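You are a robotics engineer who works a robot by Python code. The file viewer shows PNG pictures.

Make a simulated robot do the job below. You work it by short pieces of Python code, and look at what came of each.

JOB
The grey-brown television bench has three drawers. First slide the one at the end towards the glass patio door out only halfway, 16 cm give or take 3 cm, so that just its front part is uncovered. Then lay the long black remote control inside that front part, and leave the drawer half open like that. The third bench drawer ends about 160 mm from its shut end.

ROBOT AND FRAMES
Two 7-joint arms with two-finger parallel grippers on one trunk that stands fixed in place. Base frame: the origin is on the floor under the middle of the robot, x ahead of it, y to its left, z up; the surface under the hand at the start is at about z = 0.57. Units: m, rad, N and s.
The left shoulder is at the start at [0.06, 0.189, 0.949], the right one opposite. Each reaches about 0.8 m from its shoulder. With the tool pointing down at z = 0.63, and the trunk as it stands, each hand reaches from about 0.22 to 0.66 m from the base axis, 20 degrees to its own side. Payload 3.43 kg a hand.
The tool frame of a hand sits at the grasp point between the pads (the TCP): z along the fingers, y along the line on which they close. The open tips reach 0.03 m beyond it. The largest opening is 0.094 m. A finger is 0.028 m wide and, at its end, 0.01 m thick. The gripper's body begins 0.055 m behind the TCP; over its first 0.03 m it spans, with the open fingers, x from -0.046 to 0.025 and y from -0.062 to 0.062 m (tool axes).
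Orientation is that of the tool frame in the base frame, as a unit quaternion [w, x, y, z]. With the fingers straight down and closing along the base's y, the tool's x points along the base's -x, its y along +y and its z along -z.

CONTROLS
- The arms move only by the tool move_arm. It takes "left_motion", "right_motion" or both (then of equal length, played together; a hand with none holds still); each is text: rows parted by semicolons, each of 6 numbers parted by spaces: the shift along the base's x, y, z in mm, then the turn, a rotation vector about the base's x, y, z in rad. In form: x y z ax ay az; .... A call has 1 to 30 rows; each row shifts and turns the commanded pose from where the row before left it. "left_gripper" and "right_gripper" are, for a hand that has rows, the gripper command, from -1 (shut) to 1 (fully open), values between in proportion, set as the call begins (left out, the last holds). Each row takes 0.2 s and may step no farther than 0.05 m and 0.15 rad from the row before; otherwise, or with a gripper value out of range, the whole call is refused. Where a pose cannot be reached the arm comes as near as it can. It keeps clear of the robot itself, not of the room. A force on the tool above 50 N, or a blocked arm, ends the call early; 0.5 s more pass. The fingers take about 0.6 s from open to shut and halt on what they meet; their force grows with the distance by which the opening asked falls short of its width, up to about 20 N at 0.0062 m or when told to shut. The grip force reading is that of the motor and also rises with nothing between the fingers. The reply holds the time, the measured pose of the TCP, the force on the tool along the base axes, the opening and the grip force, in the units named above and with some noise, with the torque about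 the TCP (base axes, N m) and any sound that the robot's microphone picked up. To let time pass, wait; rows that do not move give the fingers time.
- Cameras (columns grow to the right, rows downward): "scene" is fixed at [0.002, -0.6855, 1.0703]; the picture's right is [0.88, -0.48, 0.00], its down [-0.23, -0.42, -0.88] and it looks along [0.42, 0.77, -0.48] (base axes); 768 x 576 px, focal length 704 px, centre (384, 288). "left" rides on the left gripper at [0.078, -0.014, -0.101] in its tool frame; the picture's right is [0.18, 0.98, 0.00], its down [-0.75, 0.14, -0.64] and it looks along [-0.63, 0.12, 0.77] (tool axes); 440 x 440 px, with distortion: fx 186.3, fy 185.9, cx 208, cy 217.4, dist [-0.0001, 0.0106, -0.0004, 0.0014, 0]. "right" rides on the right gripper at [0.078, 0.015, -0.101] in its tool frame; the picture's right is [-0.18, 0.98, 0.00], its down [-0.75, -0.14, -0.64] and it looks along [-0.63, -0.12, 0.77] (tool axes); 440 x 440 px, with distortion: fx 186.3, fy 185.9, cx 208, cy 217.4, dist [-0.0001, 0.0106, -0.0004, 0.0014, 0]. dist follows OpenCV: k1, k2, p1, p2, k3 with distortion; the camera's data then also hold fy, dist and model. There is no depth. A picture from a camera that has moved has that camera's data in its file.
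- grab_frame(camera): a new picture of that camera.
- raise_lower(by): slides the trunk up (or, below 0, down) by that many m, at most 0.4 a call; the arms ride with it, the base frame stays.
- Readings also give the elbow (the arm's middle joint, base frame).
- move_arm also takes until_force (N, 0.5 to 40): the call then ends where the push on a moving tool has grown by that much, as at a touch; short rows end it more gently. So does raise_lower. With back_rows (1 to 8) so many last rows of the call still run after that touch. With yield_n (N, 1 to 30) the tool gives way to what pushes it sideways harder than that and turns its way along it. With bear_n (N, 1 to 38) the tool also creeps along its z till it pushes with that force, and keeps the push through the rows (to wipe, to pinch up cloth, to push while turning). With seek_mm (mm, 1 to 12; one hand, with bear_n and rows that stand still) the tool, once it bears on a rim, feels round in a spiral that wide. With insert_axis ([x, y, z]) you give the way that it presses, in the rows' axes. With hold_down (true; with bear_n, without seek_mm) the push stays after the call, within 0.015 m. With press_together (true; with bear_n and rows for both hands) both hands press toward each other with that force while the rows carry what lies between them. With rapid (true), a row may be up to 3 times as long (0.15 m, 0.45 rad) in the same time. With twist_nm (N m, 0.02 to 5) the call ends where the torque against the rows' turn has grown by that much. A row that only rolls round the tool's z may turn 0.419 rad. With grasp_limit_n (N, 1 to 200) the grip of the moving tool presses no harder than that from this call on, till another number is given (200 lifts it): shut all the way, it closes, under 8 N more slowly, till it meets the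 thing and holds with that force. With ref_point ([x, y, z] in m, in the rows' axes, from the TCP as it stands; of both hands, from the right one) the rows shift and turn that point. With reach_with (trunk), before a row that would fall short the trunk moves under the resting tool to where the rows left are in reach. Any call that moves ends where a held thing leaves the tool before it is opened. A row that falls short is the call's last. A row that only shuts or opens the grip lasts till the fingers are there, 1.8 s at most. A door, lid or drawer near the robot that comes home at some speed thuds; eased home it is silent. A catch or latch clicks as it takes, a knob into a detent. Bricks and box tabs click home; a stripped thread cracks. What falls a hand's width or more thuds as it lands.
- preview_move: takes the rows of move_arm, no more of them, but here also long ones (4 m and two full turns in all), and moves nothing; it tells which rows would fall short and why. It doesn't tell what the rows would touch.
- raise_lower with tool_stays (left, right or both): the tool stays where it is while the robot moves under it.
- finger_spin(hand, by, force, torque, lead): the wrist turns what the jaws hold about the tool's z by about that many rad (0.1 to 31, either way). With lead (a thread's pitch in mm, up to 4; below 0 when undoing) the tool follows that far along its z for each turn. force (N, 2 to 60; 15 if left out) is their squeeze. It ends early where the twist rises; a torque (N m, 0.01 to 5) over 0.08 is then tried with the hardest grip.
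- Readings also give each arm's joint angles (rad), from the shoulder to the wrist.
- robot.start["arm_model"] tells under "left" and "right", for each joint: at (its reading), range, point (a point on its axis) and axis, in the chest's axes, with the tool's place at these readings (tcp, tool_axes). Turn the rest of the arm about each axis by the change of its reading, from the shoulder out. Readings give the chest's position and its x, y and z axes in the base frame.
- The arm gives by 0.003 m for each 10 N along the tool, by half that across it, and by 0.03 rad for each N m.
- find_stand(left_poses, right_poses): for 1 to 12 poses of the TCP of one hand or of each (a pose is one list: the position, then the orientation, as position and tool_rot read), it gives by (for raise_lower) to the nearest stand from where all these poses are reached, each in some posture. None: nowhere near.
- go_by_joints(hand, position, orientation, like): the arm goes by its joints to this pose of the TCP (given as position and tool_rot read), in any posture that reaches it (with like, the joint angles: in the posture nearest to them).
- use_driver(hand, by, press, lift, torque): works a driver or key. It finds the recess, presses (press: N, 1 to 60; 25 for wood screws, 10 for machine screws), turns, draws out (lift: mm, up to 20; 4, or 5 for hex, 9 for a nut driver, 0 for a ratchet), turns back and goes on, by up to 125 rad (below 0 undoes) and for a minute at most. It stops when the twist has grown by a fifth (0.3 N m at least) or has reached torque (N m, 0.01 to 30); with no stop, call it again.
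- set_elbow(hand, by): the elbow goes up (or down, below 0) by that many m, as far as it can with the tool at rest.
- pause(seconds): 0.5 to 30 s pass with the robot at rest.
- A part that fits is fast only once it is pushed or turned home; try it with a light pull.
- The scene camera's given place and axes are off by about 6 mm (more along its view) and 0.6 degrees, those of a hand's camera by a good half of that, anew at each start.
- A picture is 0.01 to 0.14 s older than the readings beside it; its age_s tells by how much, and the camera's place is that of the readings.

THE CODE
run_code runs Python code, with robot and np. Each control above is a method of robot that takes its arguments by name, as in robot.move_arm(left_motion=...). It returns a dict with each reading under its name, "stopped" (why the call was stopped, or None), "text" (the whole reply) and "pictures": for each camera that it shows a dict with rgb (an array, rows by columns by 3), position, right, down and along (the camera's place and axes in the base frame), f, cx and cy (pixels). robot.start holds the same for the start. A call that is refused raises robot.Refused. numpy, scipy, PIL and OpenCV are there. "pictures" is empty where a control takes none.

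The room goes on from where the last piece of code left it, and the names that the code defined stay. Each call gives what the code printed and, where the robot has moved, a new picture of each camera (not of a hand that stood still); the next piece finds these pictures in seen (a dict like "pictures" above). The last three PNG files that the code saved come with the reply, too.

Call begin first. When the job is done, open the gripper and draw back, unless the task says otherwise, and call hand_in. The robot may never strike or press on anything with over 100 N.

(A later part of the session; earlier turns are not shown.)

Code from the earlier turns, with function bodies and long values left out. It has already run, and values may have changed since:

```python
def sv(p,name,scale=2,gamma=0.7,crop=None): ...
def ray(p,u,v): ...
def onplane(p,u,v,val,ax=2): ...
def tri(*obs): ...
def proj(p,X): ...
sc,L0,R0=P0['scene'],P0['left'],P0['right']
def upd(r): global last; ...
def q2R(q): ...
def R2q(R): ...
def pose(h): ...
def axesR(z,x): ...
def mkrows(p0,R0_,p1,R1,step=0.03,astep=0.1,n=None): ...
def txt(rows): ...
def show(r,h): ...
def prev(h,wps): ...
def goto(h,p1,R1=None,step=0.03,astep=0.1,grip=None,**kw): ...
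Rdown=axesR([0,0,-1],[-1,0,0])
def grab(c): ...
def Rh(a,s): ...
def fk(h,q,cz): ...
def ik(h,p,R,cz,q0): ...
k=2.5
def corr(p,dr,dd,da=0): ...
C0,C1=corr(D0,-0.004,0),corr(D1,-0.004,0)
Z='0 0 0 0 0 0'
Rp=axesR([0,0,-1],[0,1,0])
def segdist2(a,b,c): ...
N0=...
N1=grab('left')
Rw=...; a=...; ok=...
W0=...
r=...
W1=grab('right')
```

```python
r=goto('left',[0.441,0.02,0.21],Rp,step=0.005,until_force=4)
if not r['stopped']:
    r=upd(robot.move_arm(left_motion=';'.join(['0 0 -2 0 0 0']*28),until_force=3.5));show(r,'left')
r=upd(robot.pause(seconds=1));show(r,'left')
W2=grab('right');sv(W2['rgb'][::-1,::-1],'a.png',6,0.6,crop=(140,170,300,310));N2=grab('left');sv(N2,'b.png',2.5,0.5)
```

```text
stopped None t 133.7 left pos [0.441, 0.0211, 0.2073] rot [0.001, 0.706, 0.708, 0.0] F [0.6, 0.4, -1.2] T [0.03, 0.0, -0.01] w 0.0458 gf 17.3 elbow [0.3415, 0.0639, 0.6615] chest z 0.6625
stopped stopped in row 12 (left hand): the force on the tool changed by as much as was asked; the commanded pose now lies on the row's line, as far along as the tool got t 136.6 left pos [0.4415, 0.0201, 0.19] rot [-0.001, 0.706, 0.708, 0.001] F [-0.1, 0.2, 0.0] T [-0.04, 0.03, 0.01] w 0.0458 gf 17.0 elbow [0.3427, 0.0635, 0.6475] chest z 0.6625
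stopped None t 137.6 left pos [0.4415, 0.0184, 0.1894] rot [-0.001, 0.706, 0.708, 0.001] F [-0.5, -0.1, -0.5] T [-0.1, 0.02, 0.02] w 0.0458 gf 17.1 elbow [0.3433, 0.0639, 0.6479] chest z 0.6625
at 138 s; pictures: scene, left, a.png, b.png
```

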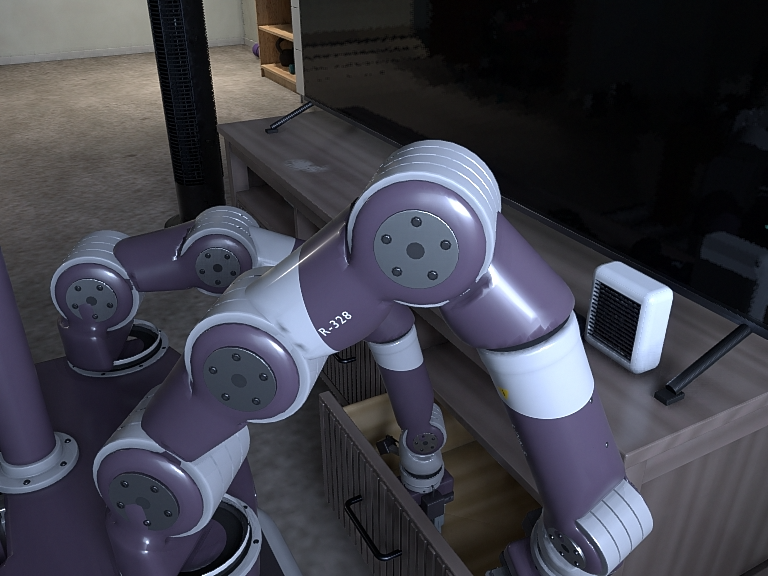

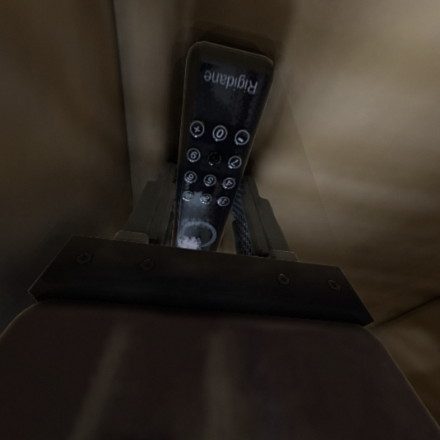

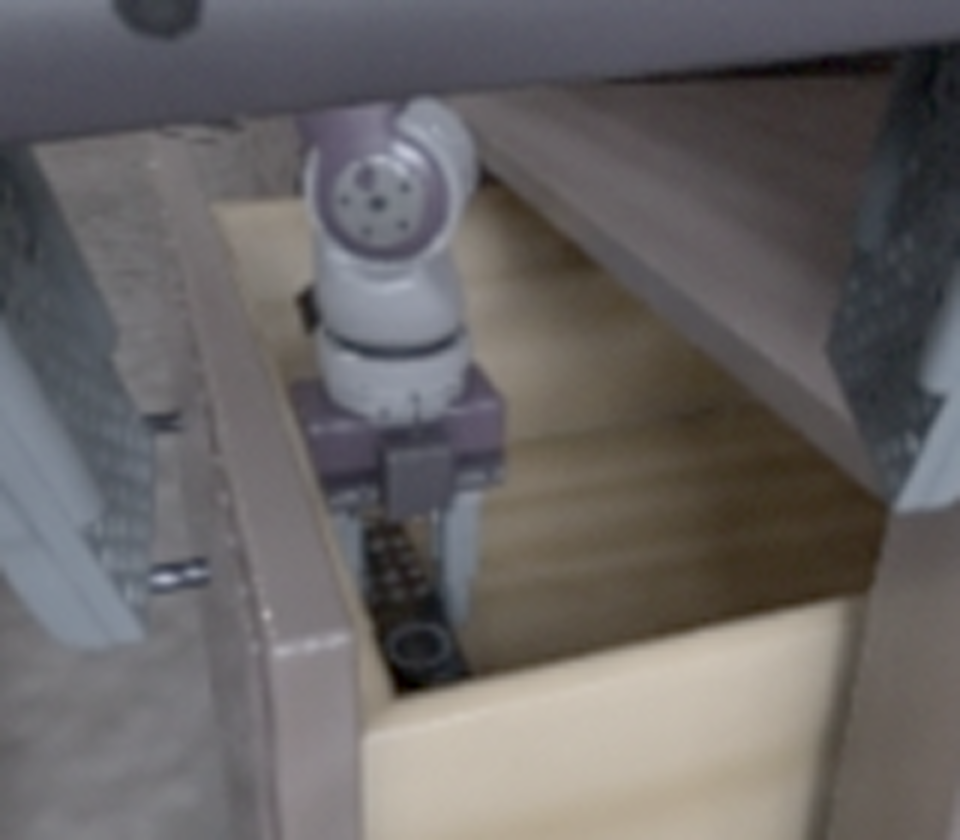

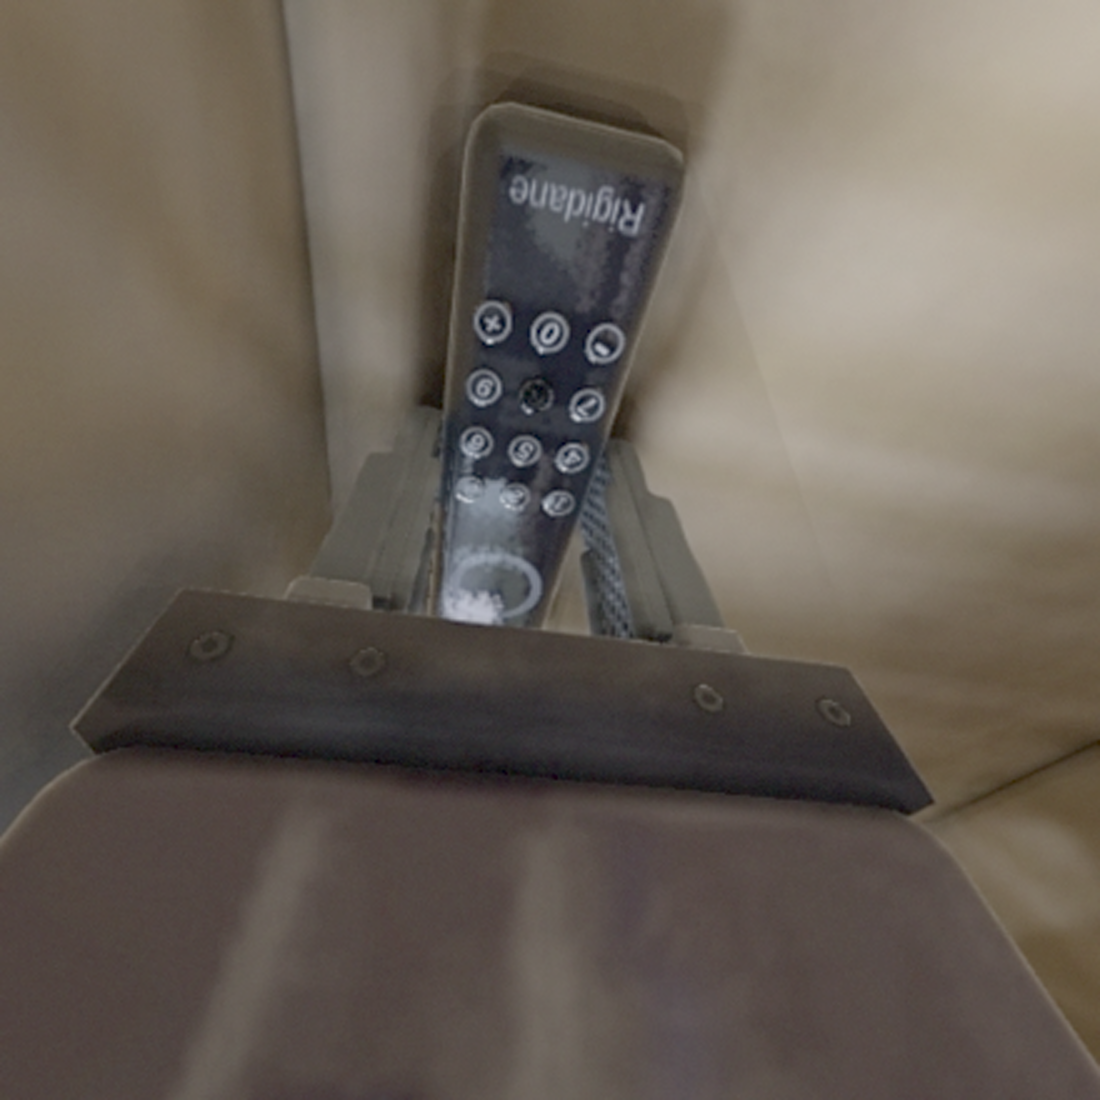

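```python
r=upd(robot.move_arm(left_motion=';'.join([Z]*4),left_gripper=0.28));show(r,'left')
r=goto('left',[0.441,0.02,0.23],Rp,step=0.004,until_force=4)
N3=grab('left');sv(N3,'b.png',2.5,0.5)
W3=grab('right');sv(W3['rgb'][::-1,::-1],'a.png',6,0.6,crop=(140,170,300,310))
```

```text
stopped None t 138.7 left pos [0.4405, 0.0197, 0.1896] rot [-0.003, 0.706, 0.708, 0.001] F [-0.6, 0.4, -0.5] T [0.02, 0.02, -0.02] w 0.0606 gf 0.1 elbow [0.3433, 0.0639, 0.6479] chest z 0.6625
stopped None t 141.3 left pos [0.4416, 0.019, 0.2301] rot [0.001, 0.709, 0.705, 0.002] F [0.5, -0.5, -0.6] T [0.02, 0.02, -0.01] w 0.0606 gf 0.0 elbow [0.341, 0.0642, 0.6852] chest z 0.6625
at 141 s; pictures: scene, left, b.png, a.png
```

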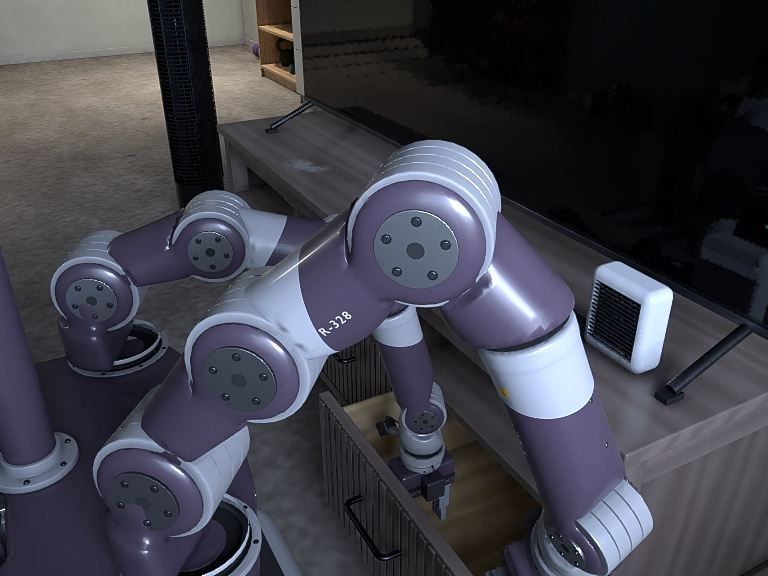

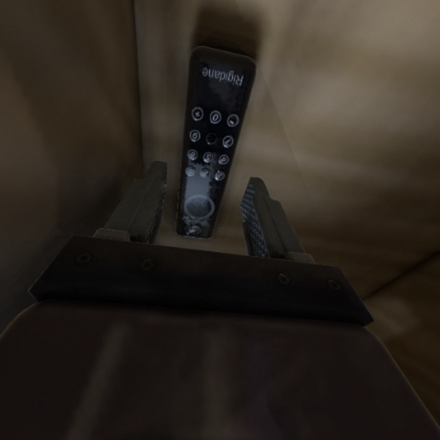

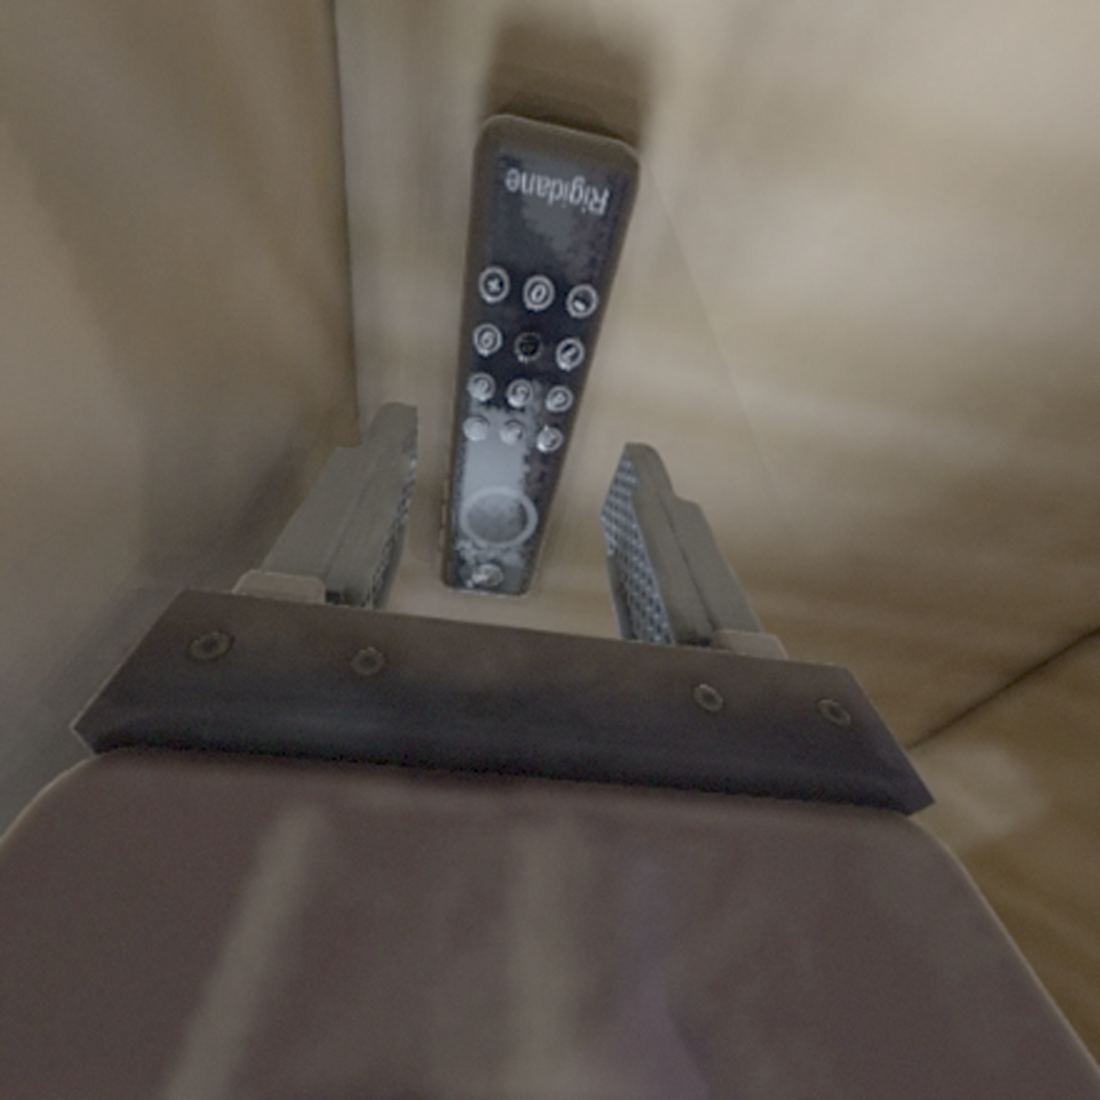

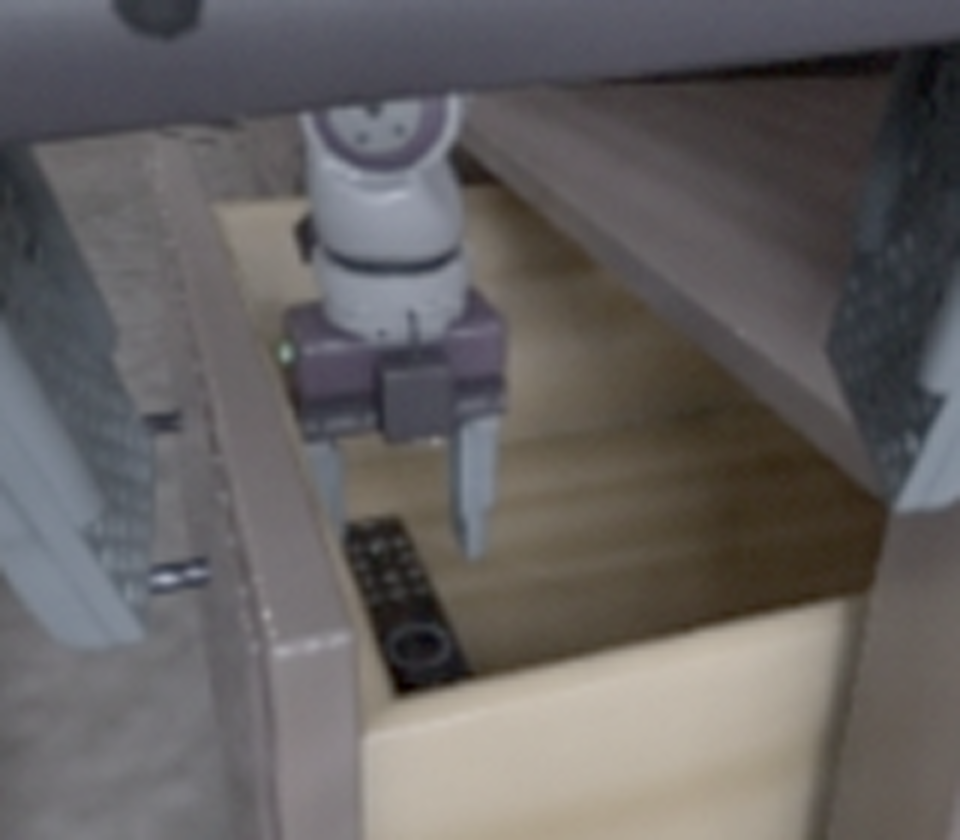

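```python
r=goto('left',[0.441,0.02,0.30],Rp,step=0.005,until_force=4,grip=-0.2)
for w in ([0.435,0.02,0.33],[0.430,0.02,0.385],[0.417,0.02,0.42],[0.41,0.02,0.48]):
    if r['stopped']: break
    r=goto('left',w,Rp,step=0.005,until_force=4)
if not r['stopped']:
    r=goto('left',[0.40,0.02,0.53],Rp,step=0.015,grip=1)
    robot.pause(seconds=0.5);N4=grab('left');sv(N4,'b.png',2.5,0.6)
```

```text
stopped None t 144.5 left pos [0.4409, 0.0201, 0.2992] rot [0.001, 0.706, 0.708, -0.001] F [-0.1, -0.1, 0.7] T [0.05, -0.01, 0.03] w 0.0385 gf 0.1 elbow [0.3306, 0.068, 0.753] chest z 0.6625
stopped None t 146.4 left pos [0.4363, 0.0221, 0.3303] rot [0.001, 0.706, 0.708, -0.001] F [0.8, 0.6, 0.0] T [-0.05, 0.01, 0.01] w 0.0385 gf 0.0 elbow [0.3218, 0.0741, 0.7768] chest z 0.6625
stopped None t 149.2 left pos [0.4308, 0.0193, 0.3854] rot [0.0, 0.709, 0.705, -0.002] F [-0.2, -0.4, -0.3] T [-0.01, -0.01, -0.07] w 0.0385 gf 0.0 elbow [0.3003, 0.08, 0.8221] chest z 0.6625
stopped None t 151.3 left pos [0.4158, 0.0202, 0.42] rot [-0.001, 0.708, 0.706, 0.002] F [-0.4, 0.2, 0.4] T [-0.03, 0.0, -0.02] w 0.0385 gf 0.1 elbow [0.2804, 0.0847, 0.8536] chest z 0.6625
stopped None t 154.4 left pos [0.4128, 0.0194, 0.4803] rot [0.001, 0.706, 0.708, -0.001] F [-0.6, 0.3, -0.3] T [0.02, 0.0, 0.03] w 0.0385 gf 0.0 elbow [0.2487, 0.0965, 0.8917] chest z 0.6625
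stopped None t 155.6 left pos [0.3995, 0.0191, 0.5292] rot [0.0, 0.706, 0.708, 0.0] F [0.5, -0.1, -0.5] T [-0.02, 0.01, 0.01] w 0.0939 gf 0.1 elbow [0.2182, 0.1103, 0.9187] chest z 0.6625
at 156 s; pictures: scene, left, b.png
```

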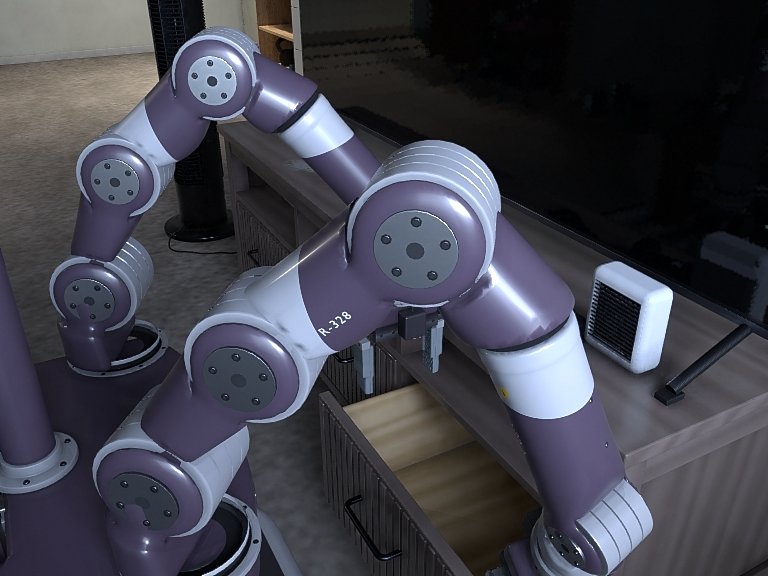

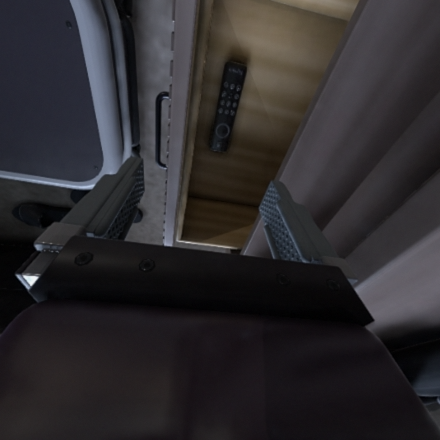

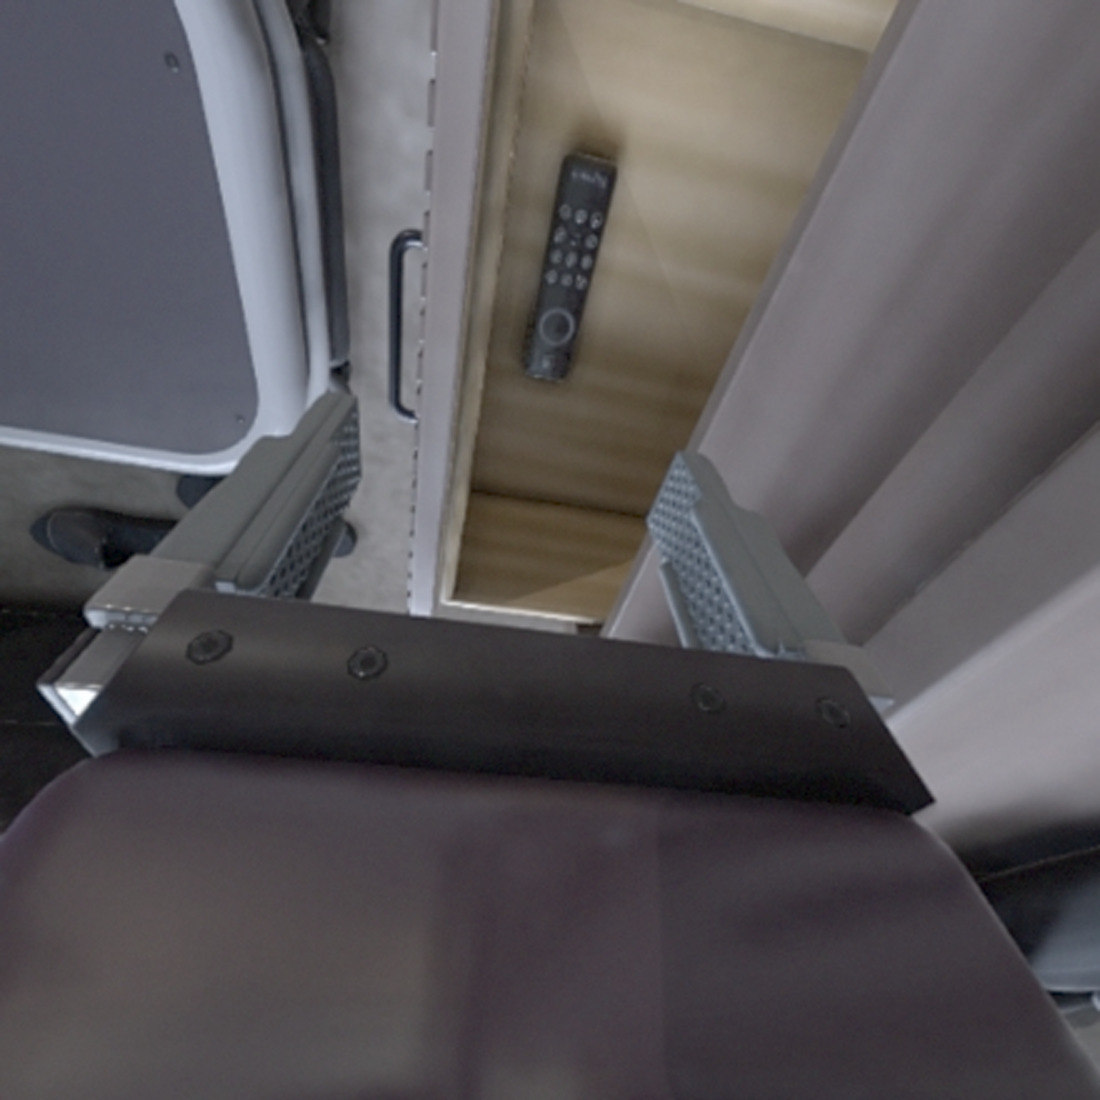

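```python
r=upd(robot.raise_lower(by=0.29));show(r,'left');show(r,'right')
a=prev('right',[([0.42,-0.2,0.88],Rdown)])
if 'every row' in a['text']: goto('right',[0.42,-0.2,0.88],Rdown)
a=prev('left',[([0.42,0.2,0.85],Rdown)])
if 'every row' in a['text']: goto('left',[0.42,0.2,0.85],Rdown)
F=grab('scene')
a0=onplane(sc,987/2,1023/2,0.28);a1=onplane(F,300+403/4,290+1050/4,0.28)
print('handle root shut',a0,'open',a1,'travel',a1-a0)
print('handle from left cam',onplane(N4,398/k,245/k,0.28),onplane(N4,396/k,405/k,0.28))
print('remote corners',[onplane(N4,u/k,v/k,0.172) for u,v in ((566,153),(616,162),(526,375),(567,380))])
sv(F,'a.png',4,0.7,crop=(300,290,620,576))
```

```text
stopped None t 160.1 left pos [0.3989, 0.0173, 0.8194] rot [0.0, 0.706, 0.708, -0.001] F [0.3, 0.1, 0.5] T [0.02, -0.01, 0.0] w 0.0939 gf 0.1 elbow [0.2192, 0.1084, 1.21] chest z 0.9512
stopped None t 160.1 right pos [0.3704, -0.3291, 0.7689] rot [0.215, -0.625, 0.744, 0.098] F [0.2, -0.5, -0.8] T [0.01, 0.0, 0.01] w 0.0936 gf 0.1 elbow [0.2245, -0.3289, 1.1878] chest z 0.9512
every row is in reach
stopped None t 164.0 right pos [0.4205, -0.2025, 0.8804] rot [0.0, -0.002, 1.0, -0.002] F [0.0, -0.3, -1.5] T [0.01, 0.03, 0.0] w 0.0936 gf 0.1 elbow [0.1987, -0.1924, 1.2451] chest z 0.9522
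every row is in reach
stopped None t 167.8 left pos [0.4196, 0.2027, 0.8493] rot [0.0, 0.003, 1.0, 0.0] F [0.1, -0.3, -0.3] T [0.0, -0.03, -0.02] w 0.0939 gf 0.2 elbow [0.2059, 0.1961, 1.2291] chest z 0.9522
handle root shut [ 0.5089 -0.0953  0.28  ] open [ 0.3505 -0.0949  0.28  ] travel [-0.1584  0.0004  0.    ]
handle from left cam [0.3178 0.0393 0.28  ] [ 0.3186 -0.0684  0.28  ]
remote corners [array([0.4192, 0.1035, 0.172 ]), array([0.4576, 0.1055, 0.172 ]), array([ 0.4226, -0.0647,  0.172 ]), array([ 0.4634, -0.062 ,  0.172 ])]
at 168 s; pictures: scene, right, left, a.png
```

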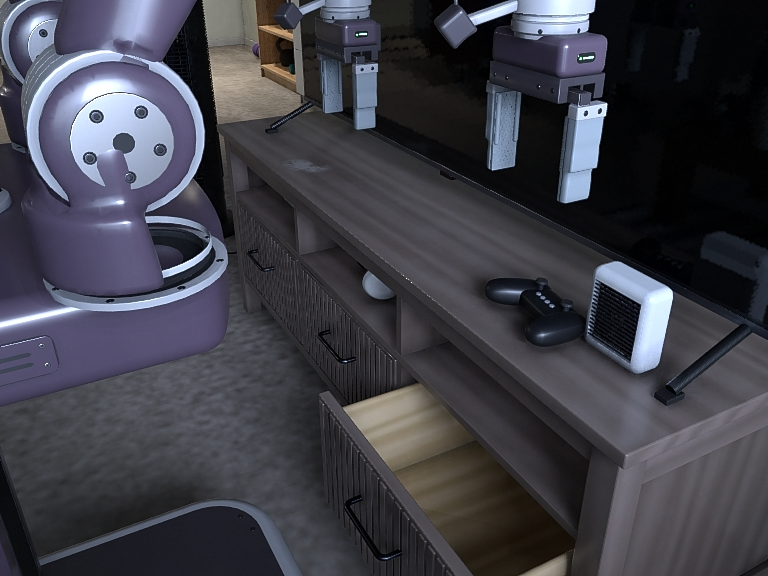

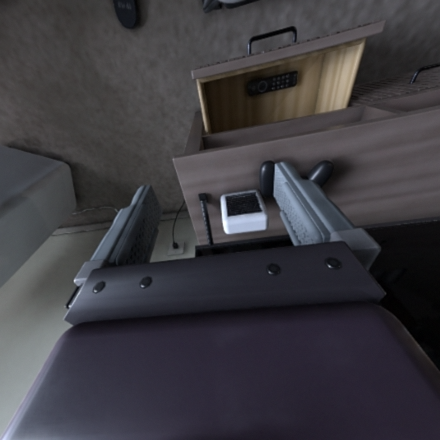

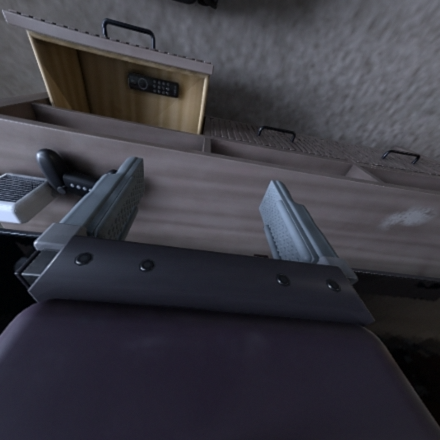

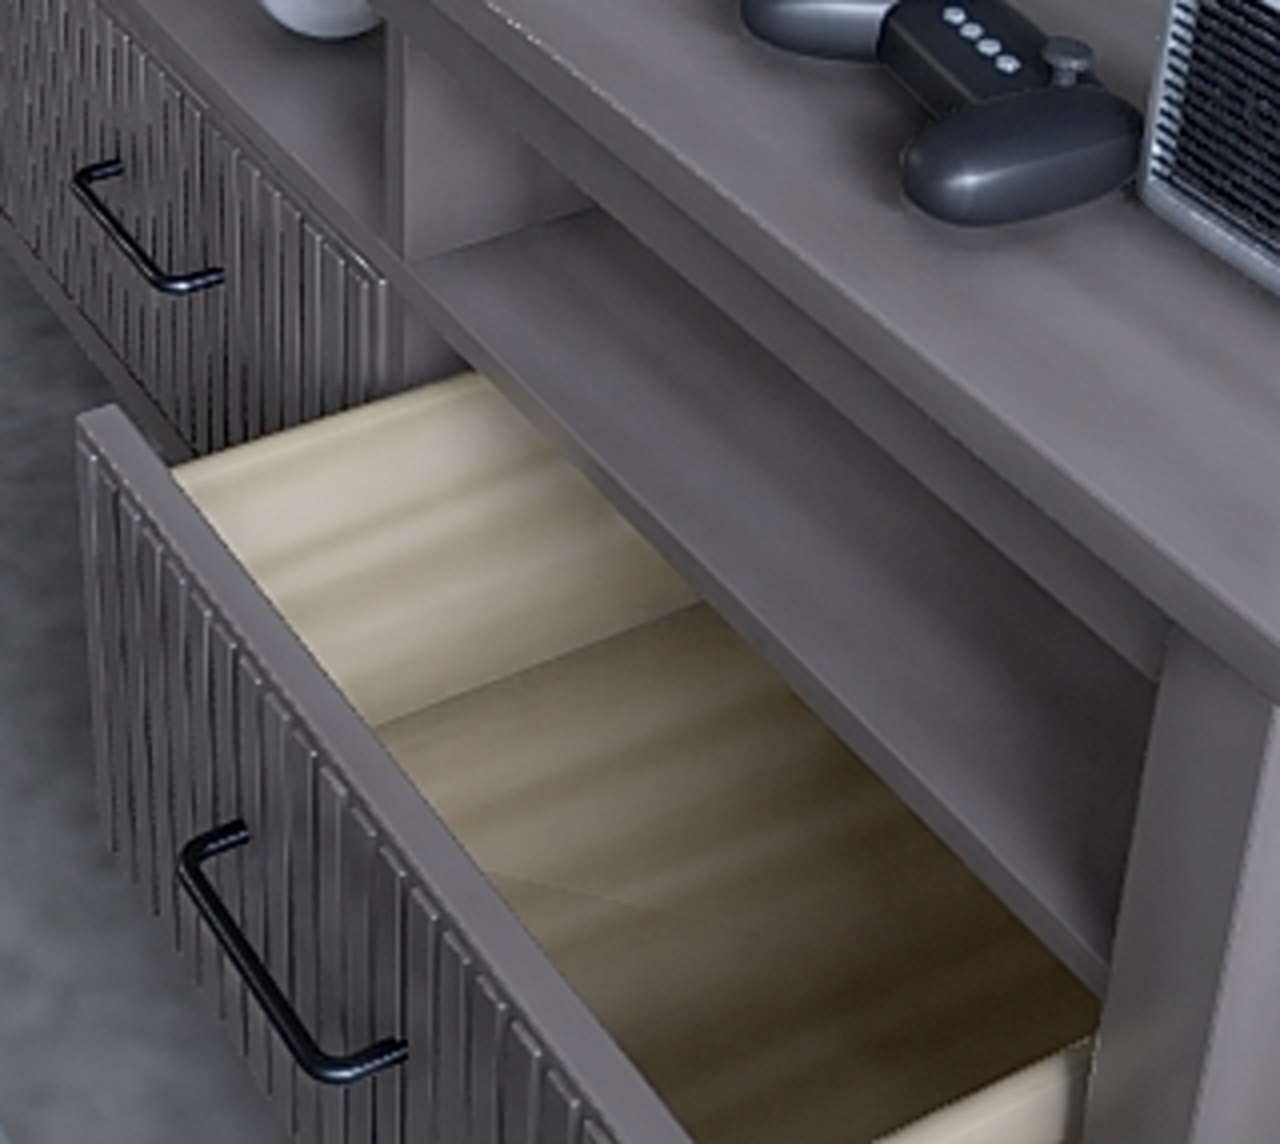

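Request:
hand_in()

```text
Handed in.
```

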